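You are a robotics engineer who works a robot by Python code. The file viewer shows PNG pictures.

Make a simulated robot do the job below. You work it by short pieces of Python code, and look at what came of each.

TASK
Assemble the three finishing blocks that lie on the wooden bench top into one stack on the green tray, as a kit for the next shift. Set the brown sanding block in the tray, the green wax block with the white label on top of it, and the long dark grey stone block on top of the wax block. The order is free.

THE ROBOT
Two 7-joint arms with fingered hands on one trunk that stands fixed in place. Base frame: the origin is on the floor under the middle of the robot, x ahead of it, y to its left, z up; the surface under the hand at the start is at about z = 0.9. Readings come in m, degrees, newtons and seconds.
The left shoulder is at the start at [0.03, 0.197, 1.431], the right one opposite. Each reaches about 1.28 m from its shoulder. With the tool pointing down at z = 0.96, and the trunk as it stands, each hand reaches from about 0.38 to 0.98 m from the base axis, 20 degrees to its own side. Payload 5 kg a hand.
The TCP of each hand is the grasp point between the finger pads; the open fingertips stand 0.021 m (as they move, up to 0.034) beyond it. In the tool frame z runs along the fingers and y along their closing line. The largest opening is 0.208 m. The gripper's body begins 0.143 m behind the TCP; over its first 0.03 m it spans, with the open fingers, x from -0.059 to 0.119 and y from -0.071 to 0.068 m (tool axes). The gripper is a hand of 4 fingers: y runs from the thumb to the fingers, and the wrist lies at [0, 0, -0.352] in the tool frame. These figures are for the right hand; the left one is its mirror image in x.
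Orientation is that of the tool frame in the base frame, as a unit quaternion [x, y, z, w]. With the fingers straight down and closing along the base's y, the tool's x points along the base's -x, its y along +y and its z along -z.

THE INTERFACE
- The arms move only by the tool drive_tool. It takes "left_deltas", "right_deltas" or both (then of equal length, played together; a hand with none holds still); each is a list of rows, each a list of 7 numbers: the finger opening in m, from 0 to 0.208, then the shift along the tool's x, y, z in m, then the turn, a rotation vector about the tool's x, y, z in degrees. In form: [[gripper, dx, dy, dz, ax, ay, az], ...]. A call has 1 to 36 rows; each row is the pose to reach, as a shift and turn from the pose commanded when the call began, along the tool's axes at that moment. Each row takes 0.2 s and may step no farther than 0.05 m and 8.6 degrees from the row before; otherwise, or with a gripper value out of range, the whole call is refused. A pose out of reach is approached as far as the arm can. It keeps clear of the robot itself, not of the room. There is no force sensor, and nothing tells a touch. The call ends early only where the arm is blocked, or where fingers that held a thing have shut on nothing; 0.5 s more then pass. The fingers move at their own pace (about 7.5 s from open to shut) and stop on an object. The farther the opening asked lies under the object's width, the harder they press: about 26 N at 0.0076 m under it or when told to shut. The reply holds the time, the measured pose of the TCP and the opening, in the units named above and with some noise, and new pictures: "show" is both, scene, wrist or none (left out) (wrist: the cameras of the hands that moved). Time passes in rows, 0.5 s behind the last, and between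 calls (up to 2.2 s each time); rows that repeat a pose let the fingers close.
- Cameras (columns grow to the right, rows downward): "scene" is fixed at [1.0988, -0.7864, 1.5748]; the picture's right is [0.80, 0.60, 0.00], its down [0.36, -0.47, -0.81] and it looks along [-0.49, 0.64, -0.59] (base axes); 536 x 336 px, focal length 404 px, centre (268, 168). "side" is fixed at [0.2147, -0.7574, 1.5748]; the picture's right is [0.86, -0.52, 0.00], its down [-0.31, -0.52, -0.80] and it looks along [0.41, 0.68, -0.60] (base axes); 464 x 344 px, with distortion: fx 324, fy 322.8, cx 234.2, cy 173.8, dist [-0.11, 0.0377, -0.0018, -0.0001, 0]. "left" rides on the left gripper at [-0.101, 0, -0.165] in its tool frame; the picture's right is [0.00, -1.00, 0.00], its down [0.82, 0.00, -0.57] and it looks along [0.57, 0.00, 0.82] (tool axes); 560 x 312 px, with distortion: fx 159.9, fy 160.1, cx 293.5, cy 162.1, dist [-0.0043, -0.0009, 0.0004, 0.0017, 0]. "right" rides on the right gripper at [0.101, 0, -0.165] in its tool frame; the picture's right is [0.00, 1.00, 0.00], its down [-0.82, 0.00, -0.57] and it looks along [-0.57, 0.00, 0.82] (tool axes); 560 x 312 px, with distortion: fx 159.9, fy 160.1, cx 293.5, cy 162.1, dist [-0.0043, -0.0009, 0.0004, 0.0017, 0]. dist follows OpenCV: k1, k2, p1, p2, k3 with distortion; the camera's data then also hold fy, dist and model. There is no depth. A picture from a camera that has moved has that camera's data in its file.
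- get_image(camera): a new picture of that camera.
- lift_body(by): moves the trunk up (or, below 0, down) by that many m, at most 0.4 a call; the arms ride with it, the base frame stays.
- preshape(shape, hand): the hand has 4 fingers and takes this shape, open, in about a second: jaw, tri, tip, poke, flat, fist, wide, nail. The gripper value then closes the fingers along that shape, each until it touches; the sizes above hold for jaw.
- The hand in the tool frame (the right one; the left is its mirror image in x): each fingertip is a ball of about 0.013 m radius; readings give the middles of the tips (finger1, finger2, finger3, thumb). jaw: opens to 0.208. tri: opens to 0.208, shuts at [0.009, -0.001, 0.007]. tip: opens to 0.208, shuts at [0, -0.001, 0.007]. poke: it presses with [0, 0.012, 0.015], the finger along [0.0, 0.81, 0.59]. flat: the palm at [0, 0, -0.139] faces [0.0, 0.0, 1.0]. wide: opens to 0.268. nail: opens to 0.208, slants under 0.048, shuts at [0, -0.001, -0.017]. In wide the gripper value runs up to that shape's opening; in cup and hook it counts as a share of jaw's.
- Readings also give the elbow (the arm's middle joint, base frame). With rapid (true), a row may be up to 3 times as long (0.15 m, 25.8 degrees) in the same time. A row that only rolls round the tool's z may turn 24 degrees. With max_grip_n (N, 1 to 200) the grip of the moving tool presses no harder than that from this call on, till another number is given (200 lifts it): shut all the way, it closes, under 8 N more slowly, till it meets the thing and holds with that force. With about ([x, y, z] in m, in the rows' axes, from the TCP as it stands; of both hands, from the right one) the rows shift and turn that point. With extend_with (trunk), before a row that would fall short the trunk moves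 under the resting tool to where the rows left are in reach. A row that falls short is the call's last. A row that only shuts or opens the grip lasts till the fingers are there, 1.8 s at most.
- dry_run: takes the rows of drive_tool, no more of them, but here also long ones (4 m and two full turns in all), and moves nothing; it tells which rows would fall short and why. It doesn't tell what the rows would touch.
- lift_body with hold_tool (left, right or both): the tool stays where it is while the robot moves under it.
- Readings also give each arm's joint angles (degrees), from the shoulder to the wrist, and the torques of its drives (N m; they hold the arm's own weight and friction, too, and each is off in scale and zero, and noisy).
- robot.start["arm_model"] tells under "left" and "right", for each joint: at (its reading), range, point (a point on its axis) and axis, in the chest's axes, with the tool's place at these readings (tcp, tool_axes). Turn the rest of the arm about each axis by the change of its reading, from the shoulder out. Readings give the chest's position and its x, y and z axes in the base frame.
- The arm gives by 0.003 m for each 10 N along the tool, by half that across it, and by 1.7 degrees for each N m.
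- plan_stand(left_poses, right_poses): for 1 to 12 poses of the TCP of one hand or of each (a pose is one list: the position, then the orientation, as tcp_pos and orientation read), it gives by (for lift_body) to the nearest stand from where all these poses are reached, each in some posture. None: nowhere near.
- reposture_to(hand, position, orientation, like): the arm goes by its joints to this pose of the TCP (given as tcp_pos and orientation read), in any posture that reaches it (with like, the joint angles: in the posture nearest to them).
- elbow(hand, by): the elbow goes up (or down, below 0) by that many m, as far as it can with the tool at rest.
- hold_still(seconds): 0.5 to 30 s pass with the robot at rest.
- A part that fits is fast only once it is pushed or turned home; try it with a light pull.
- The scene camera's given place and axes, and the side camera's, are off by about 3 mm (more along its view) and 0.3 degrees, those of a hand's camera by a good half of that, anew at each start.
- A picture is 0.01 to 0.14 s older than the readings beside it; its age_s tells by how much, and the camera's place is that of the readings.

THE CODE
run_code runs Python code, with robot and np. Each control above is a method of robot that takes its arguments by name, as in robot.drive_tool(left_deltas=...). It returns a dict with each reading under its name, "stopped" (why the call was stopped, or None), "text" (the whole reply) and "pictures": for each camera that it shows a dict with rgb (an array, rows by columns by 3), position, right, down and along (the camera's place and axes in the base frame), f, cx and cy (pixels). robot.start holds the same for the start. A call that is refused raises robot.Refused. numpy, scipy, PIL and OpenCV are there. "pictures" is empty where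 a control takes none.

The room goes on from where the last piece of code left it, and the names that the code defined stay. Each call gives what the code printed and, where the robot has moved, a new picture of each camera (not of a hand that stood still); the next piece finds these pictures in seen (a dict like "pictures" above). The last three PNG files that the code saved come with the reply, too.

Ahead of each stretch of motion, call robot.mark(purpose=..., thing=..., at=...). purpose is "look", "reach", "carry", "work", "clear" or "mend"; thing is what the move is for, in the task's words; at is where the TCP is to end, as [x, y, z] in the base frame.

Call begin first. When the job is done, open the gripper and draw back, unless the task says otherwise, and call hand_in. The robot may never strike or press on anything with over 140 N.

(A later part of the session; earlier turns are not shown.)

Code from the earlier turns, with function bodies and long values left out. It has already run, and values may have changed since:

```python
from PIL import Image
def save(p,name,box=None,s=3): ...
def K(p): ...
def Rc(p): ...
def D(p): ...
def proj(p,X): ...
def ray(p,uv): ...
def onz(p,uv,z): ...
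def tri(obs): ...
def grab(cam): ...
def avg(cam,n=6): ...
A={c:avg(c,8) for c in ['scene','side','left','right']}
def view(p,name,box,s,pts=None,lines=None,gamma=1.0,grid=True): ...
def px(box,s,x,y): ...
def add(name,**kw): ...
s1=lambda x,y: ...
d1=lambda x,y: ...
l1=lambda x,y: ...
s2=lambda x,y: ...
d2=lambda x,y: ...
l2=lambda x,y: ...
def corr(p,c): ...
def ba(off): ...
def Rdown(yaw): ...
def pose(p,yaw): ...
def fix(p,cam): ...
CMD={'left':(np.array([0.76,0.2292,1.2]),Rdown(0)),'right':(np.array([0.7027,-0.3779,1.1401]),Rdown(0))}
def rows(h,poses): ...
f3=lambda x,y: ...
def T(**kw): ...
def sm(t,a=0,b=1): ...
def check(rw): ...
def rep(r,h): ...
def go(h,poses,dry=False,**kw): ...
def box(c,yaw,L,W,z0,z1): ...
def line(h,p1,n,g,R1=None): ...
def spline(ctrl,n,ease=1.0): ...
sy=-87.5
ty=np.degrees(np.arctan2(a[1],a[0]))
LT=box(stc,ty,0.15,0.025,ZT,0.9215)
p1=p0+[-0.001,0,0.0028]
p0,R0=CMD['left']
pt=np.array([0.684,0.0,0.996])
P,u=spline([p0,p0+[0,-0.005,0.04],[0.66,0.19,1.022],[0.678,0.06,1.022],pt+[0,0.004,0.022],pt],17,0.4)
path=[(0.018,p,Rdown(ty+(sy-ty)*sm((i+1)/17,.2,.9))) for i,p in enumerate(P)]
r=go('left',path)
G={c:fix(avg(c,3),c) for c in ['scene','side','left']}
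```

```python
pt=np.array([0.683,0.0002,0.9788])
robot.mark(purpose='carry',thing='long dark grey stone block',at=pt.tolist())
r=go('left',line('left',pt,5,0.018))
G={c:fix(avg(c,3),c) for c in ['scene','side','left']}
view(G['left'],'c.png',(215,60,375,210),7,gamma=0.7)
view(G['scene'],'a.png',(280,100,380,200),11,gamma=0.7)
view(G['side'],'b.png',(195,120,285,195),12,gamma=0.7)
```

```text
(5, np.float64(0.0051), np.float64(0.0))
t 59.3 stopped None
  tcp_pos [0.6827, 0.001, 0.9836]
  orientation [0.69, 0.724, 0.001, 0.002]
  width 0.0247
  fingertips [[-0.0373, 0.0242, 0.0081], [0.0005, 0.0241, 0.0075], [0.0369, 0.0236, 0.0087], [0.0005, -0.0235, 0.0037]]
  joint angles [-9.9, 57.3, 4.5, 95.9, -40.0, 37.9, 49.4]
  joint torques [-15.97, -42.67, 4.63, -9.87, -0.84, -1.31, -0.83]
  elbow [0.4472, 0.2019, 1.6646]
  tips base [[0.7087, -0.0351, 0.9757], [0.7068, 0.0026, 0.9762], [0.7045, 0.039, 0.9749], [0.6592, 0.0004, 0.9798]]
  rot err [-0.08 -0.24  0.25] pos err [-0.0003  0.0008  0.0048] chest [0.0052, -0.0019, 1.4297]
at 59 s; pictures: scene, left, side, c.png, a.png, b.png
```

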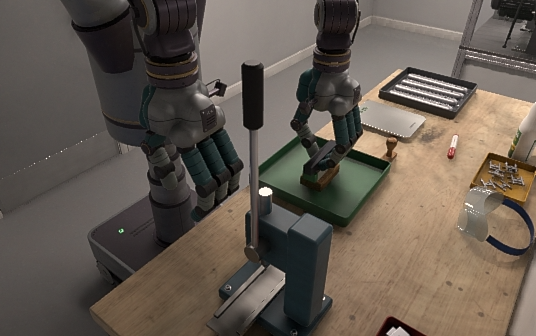

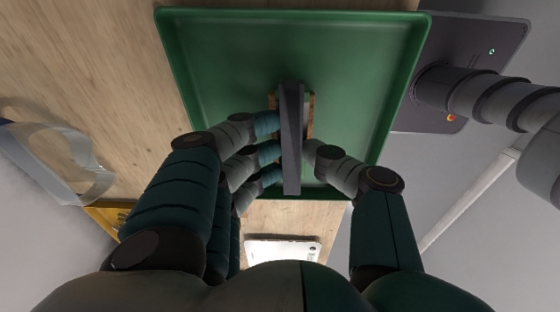

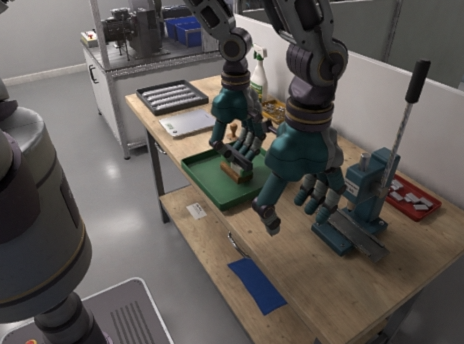

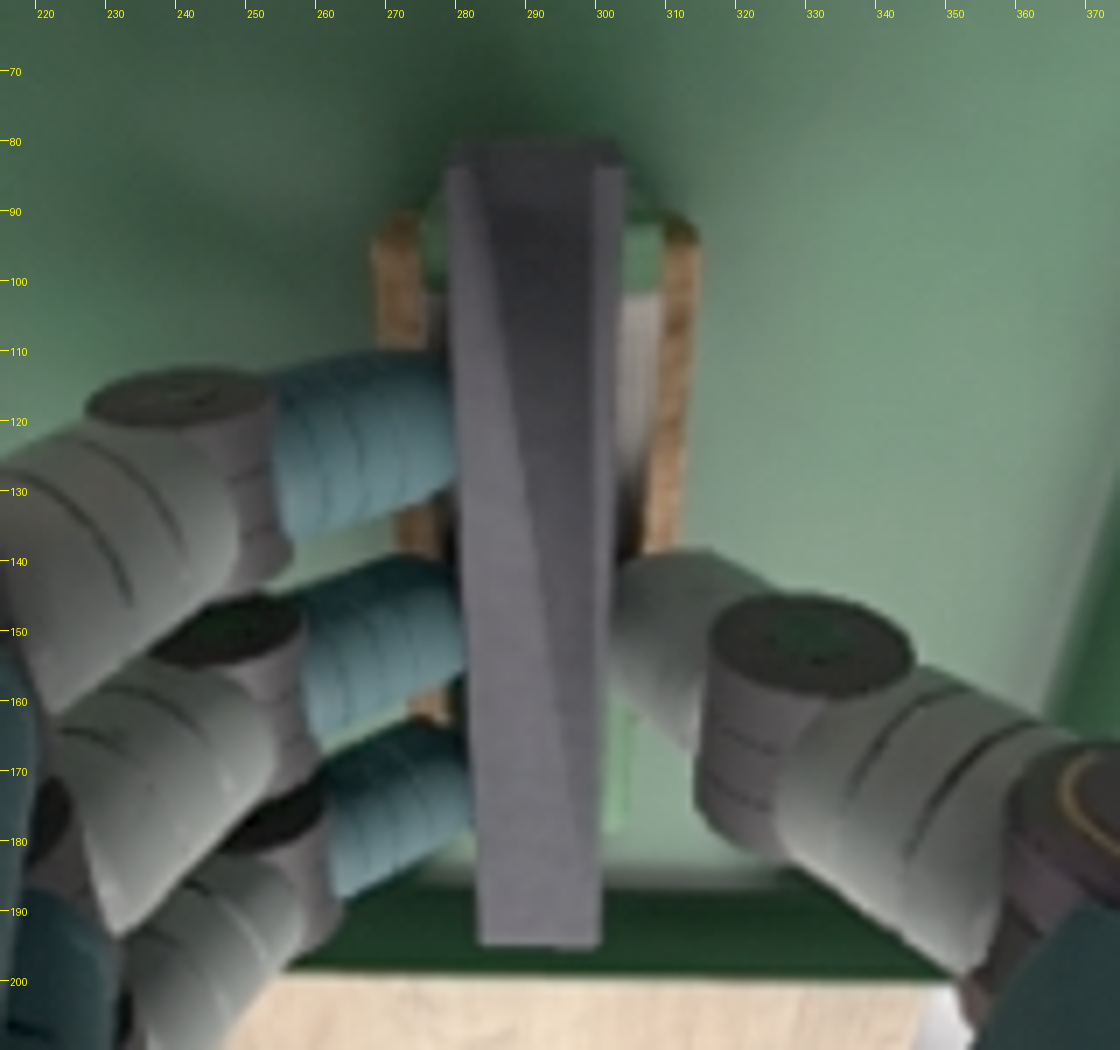

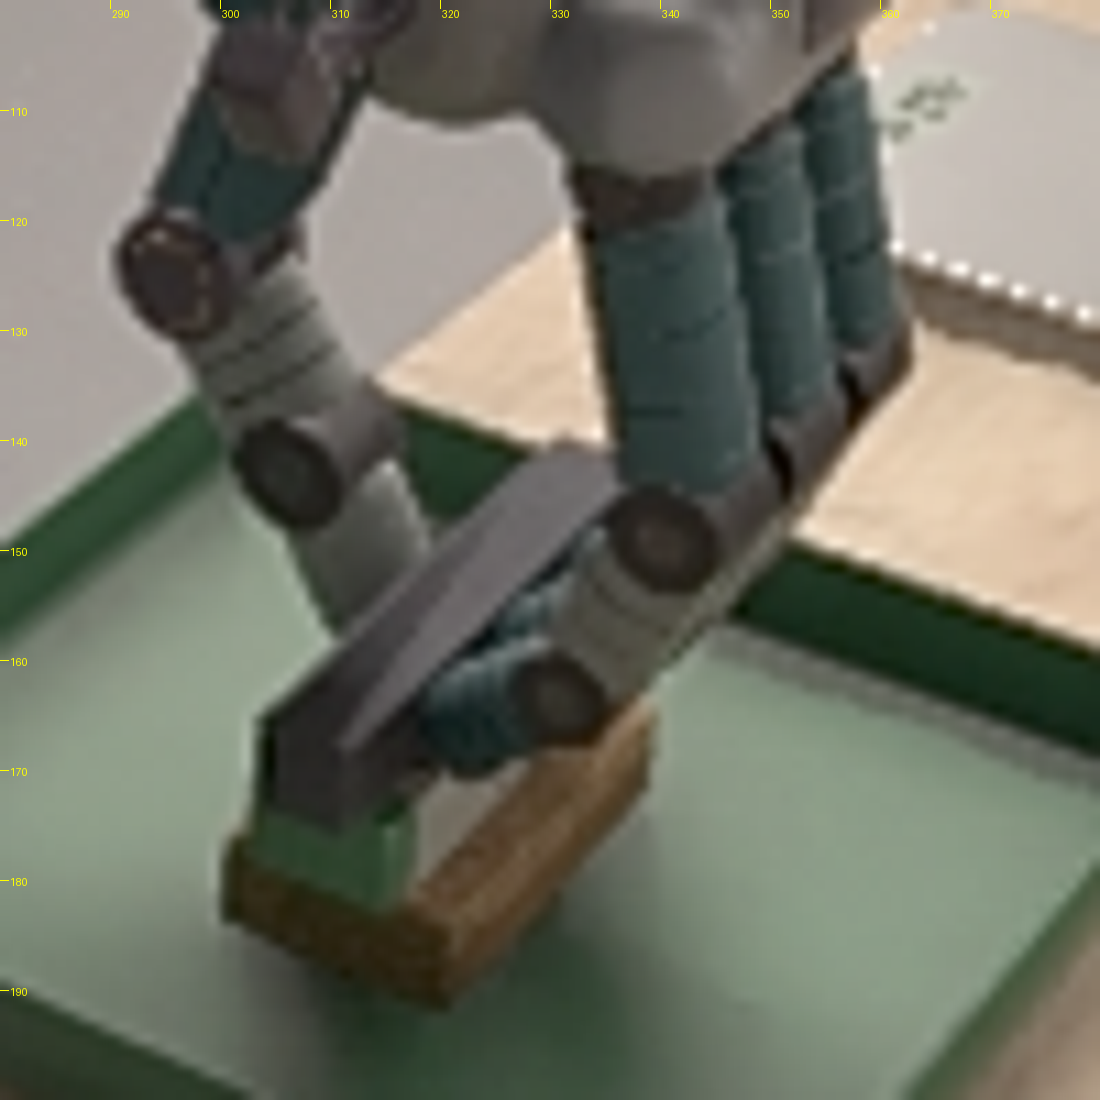

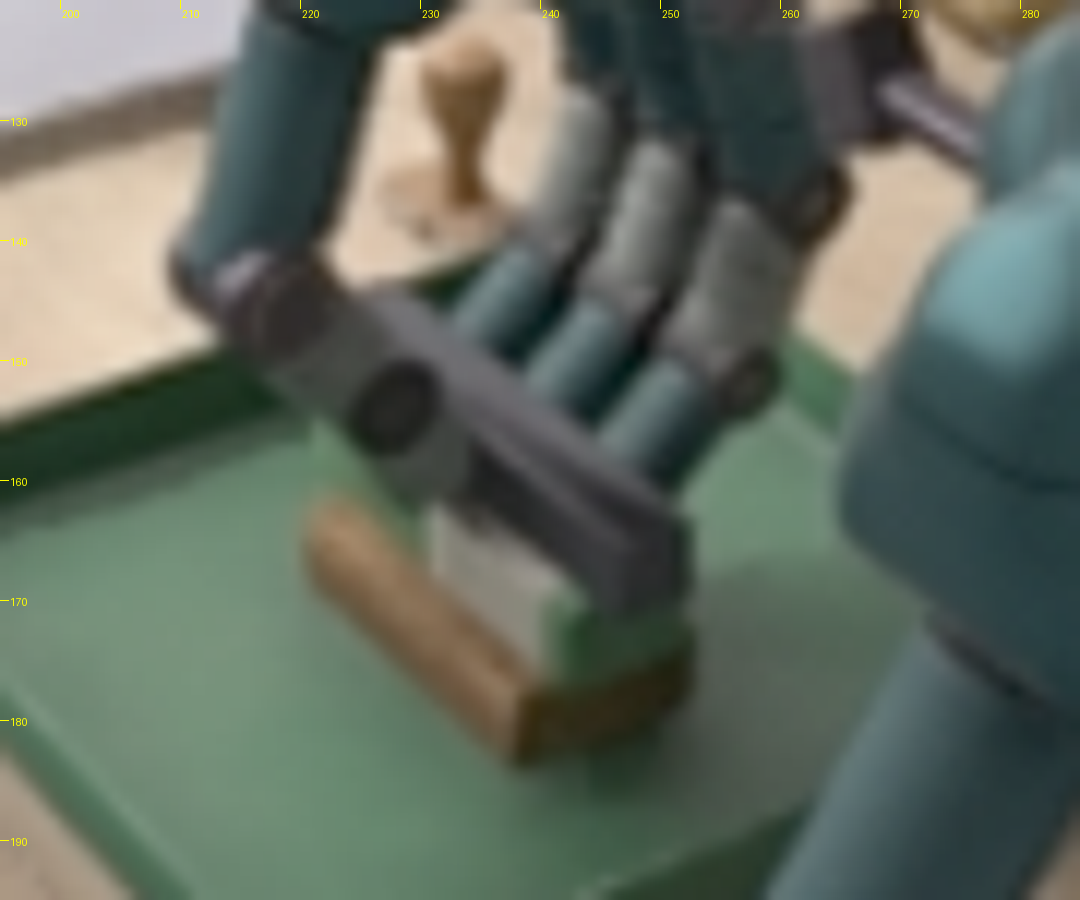

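```python
p0,R0=CMD['left']; pe=np.array([0.66,0.25,1.13])
robot.mark(purpose='clear',thing='long dark grey stone block',at=pe.tolist())
p1=p0+[0,0,0.0038]
P,u=spline([p1,p1+[0,0,0.06],p1+[0,0.01,0.12],[0.67,0.14,1.13],pe],16,0.6)
path=[(0.018,p1,R0),(0.058,p1,R0)]+[(0.082,p,R0) for p in P]
r=go('left',path)
G={c:fix(avg(c,5),c) for c in ['scene','side','left']}
view(G['left'],'c.png',(0,0,560,312),2.5,gamma=0.9)
a=view(G['scene'],None,(285,130,355,200),11,gamma=0.7);b=view(G['side'],None,(205,130,275,200),11,gamma=0.7)
im=Image.new('RGB',(1540,770));im.paste(a,(0,0));im.paste(b,(770,0));im.save('a.png')
df=np.abs(G['scene']['rgb'].astype(int)-A['scene']['rgb']).clip(0,63)*4
save(df.astype(np.uint8),'b.png',s=2.5)
```

```text
(18, np.float64(0.0365), np.float64(0.0))
t 64.4 stopped None
  tcp_pos [0.6579, 0.2514, 1.13]
  orientation [0.691, 0.723, -0.001, 0.0]
  width 0.0816
  fingertips [[-0.0367, 0.0525, 0.0084], [0.0, 0.0532, 0.0079], [0.0372, 0.0543, 0.008], [0.0, -0.0556, 0.006]]
  joint angles [9.2, 33.6, 8.1, 105.4, -35.1, 45.9, 25.8]
  joint torques [-17.48, -45.05, 6.41, -14.4, -0.41, -0.59, -0.95]
  elbow [0.3261, 0.3625, 1.7668]
  tips base [[0.712, 0.2171, 1.1216], [0.711, 0.2538, 1.122], [0.7105, 0.291, 1.1219], [0.6023, 0.2489, 1.1241]]
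  rot err [-0.08  0.08  0.09] pos err [-0.0021  0.0014  0.    ] chest [0.0069, -0.0005, 1.4288]
at 64 s; pictures: scene, left, side, c.png, a.png, b.png
```

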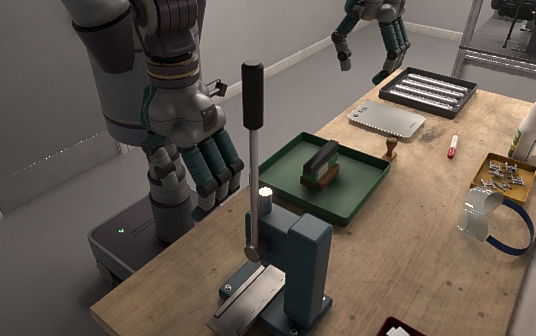

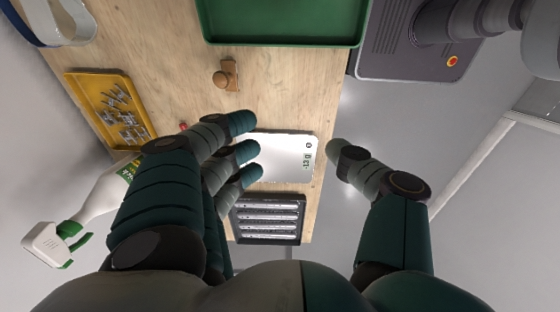

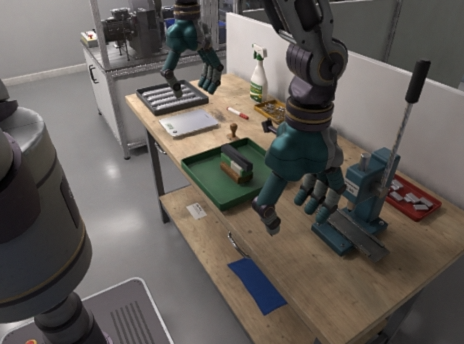

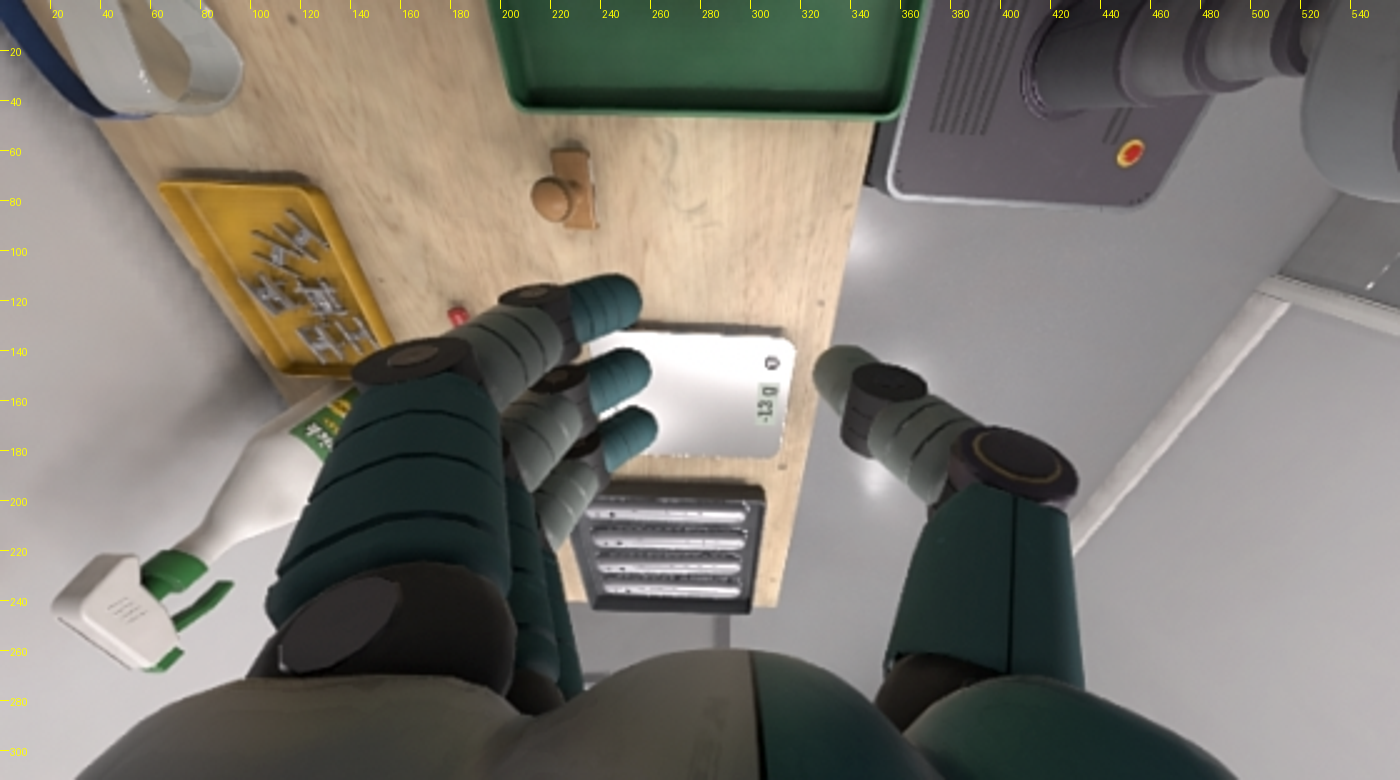

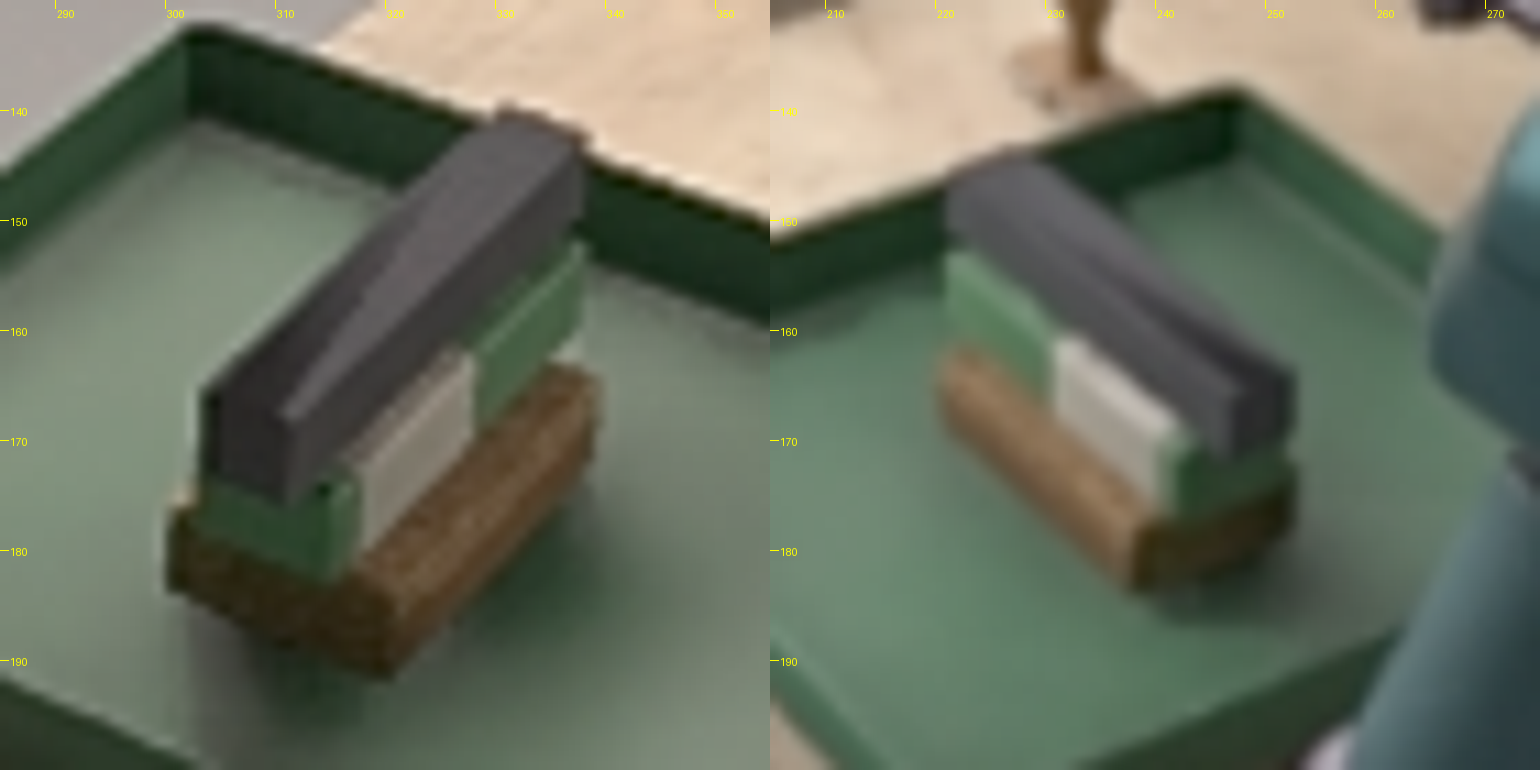

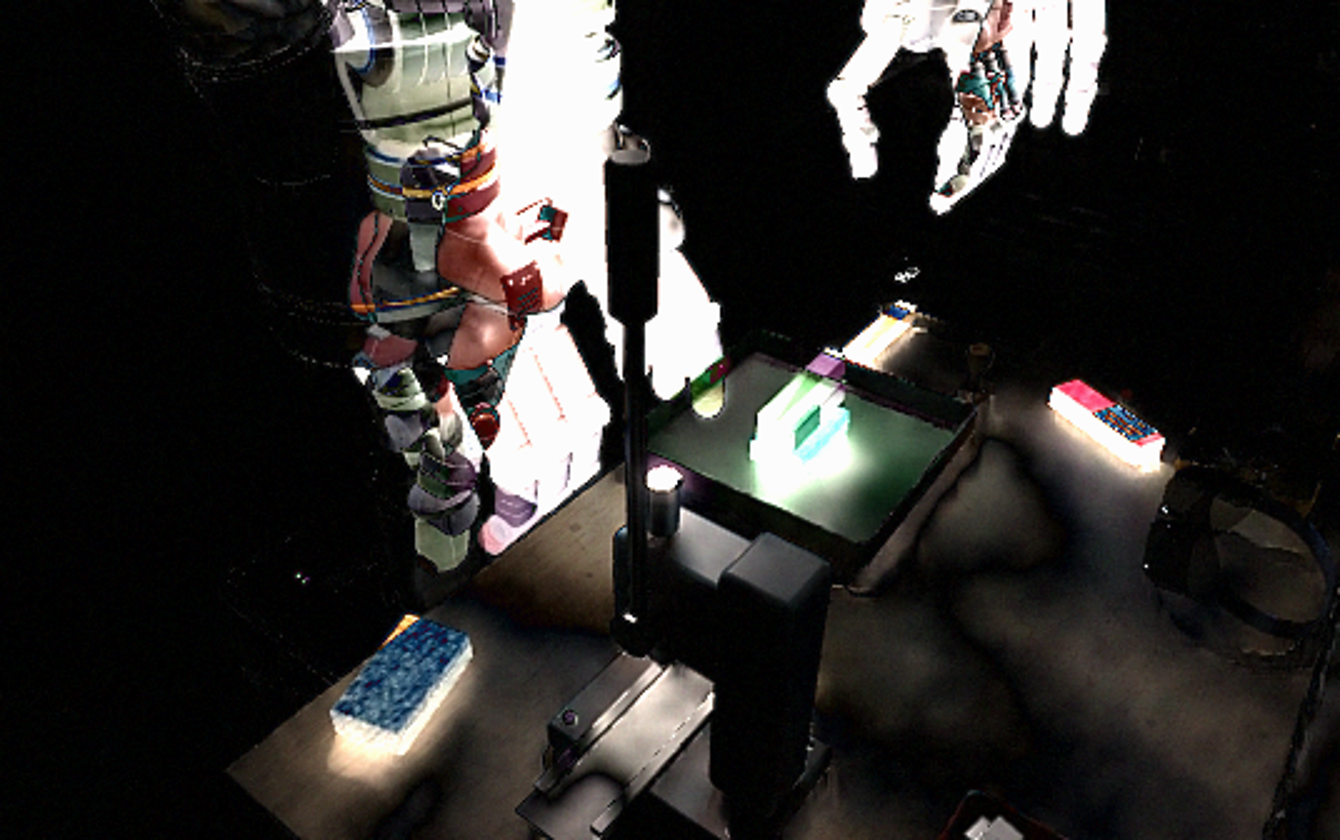

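Request:
hand_in()

```text
Handed in.
```

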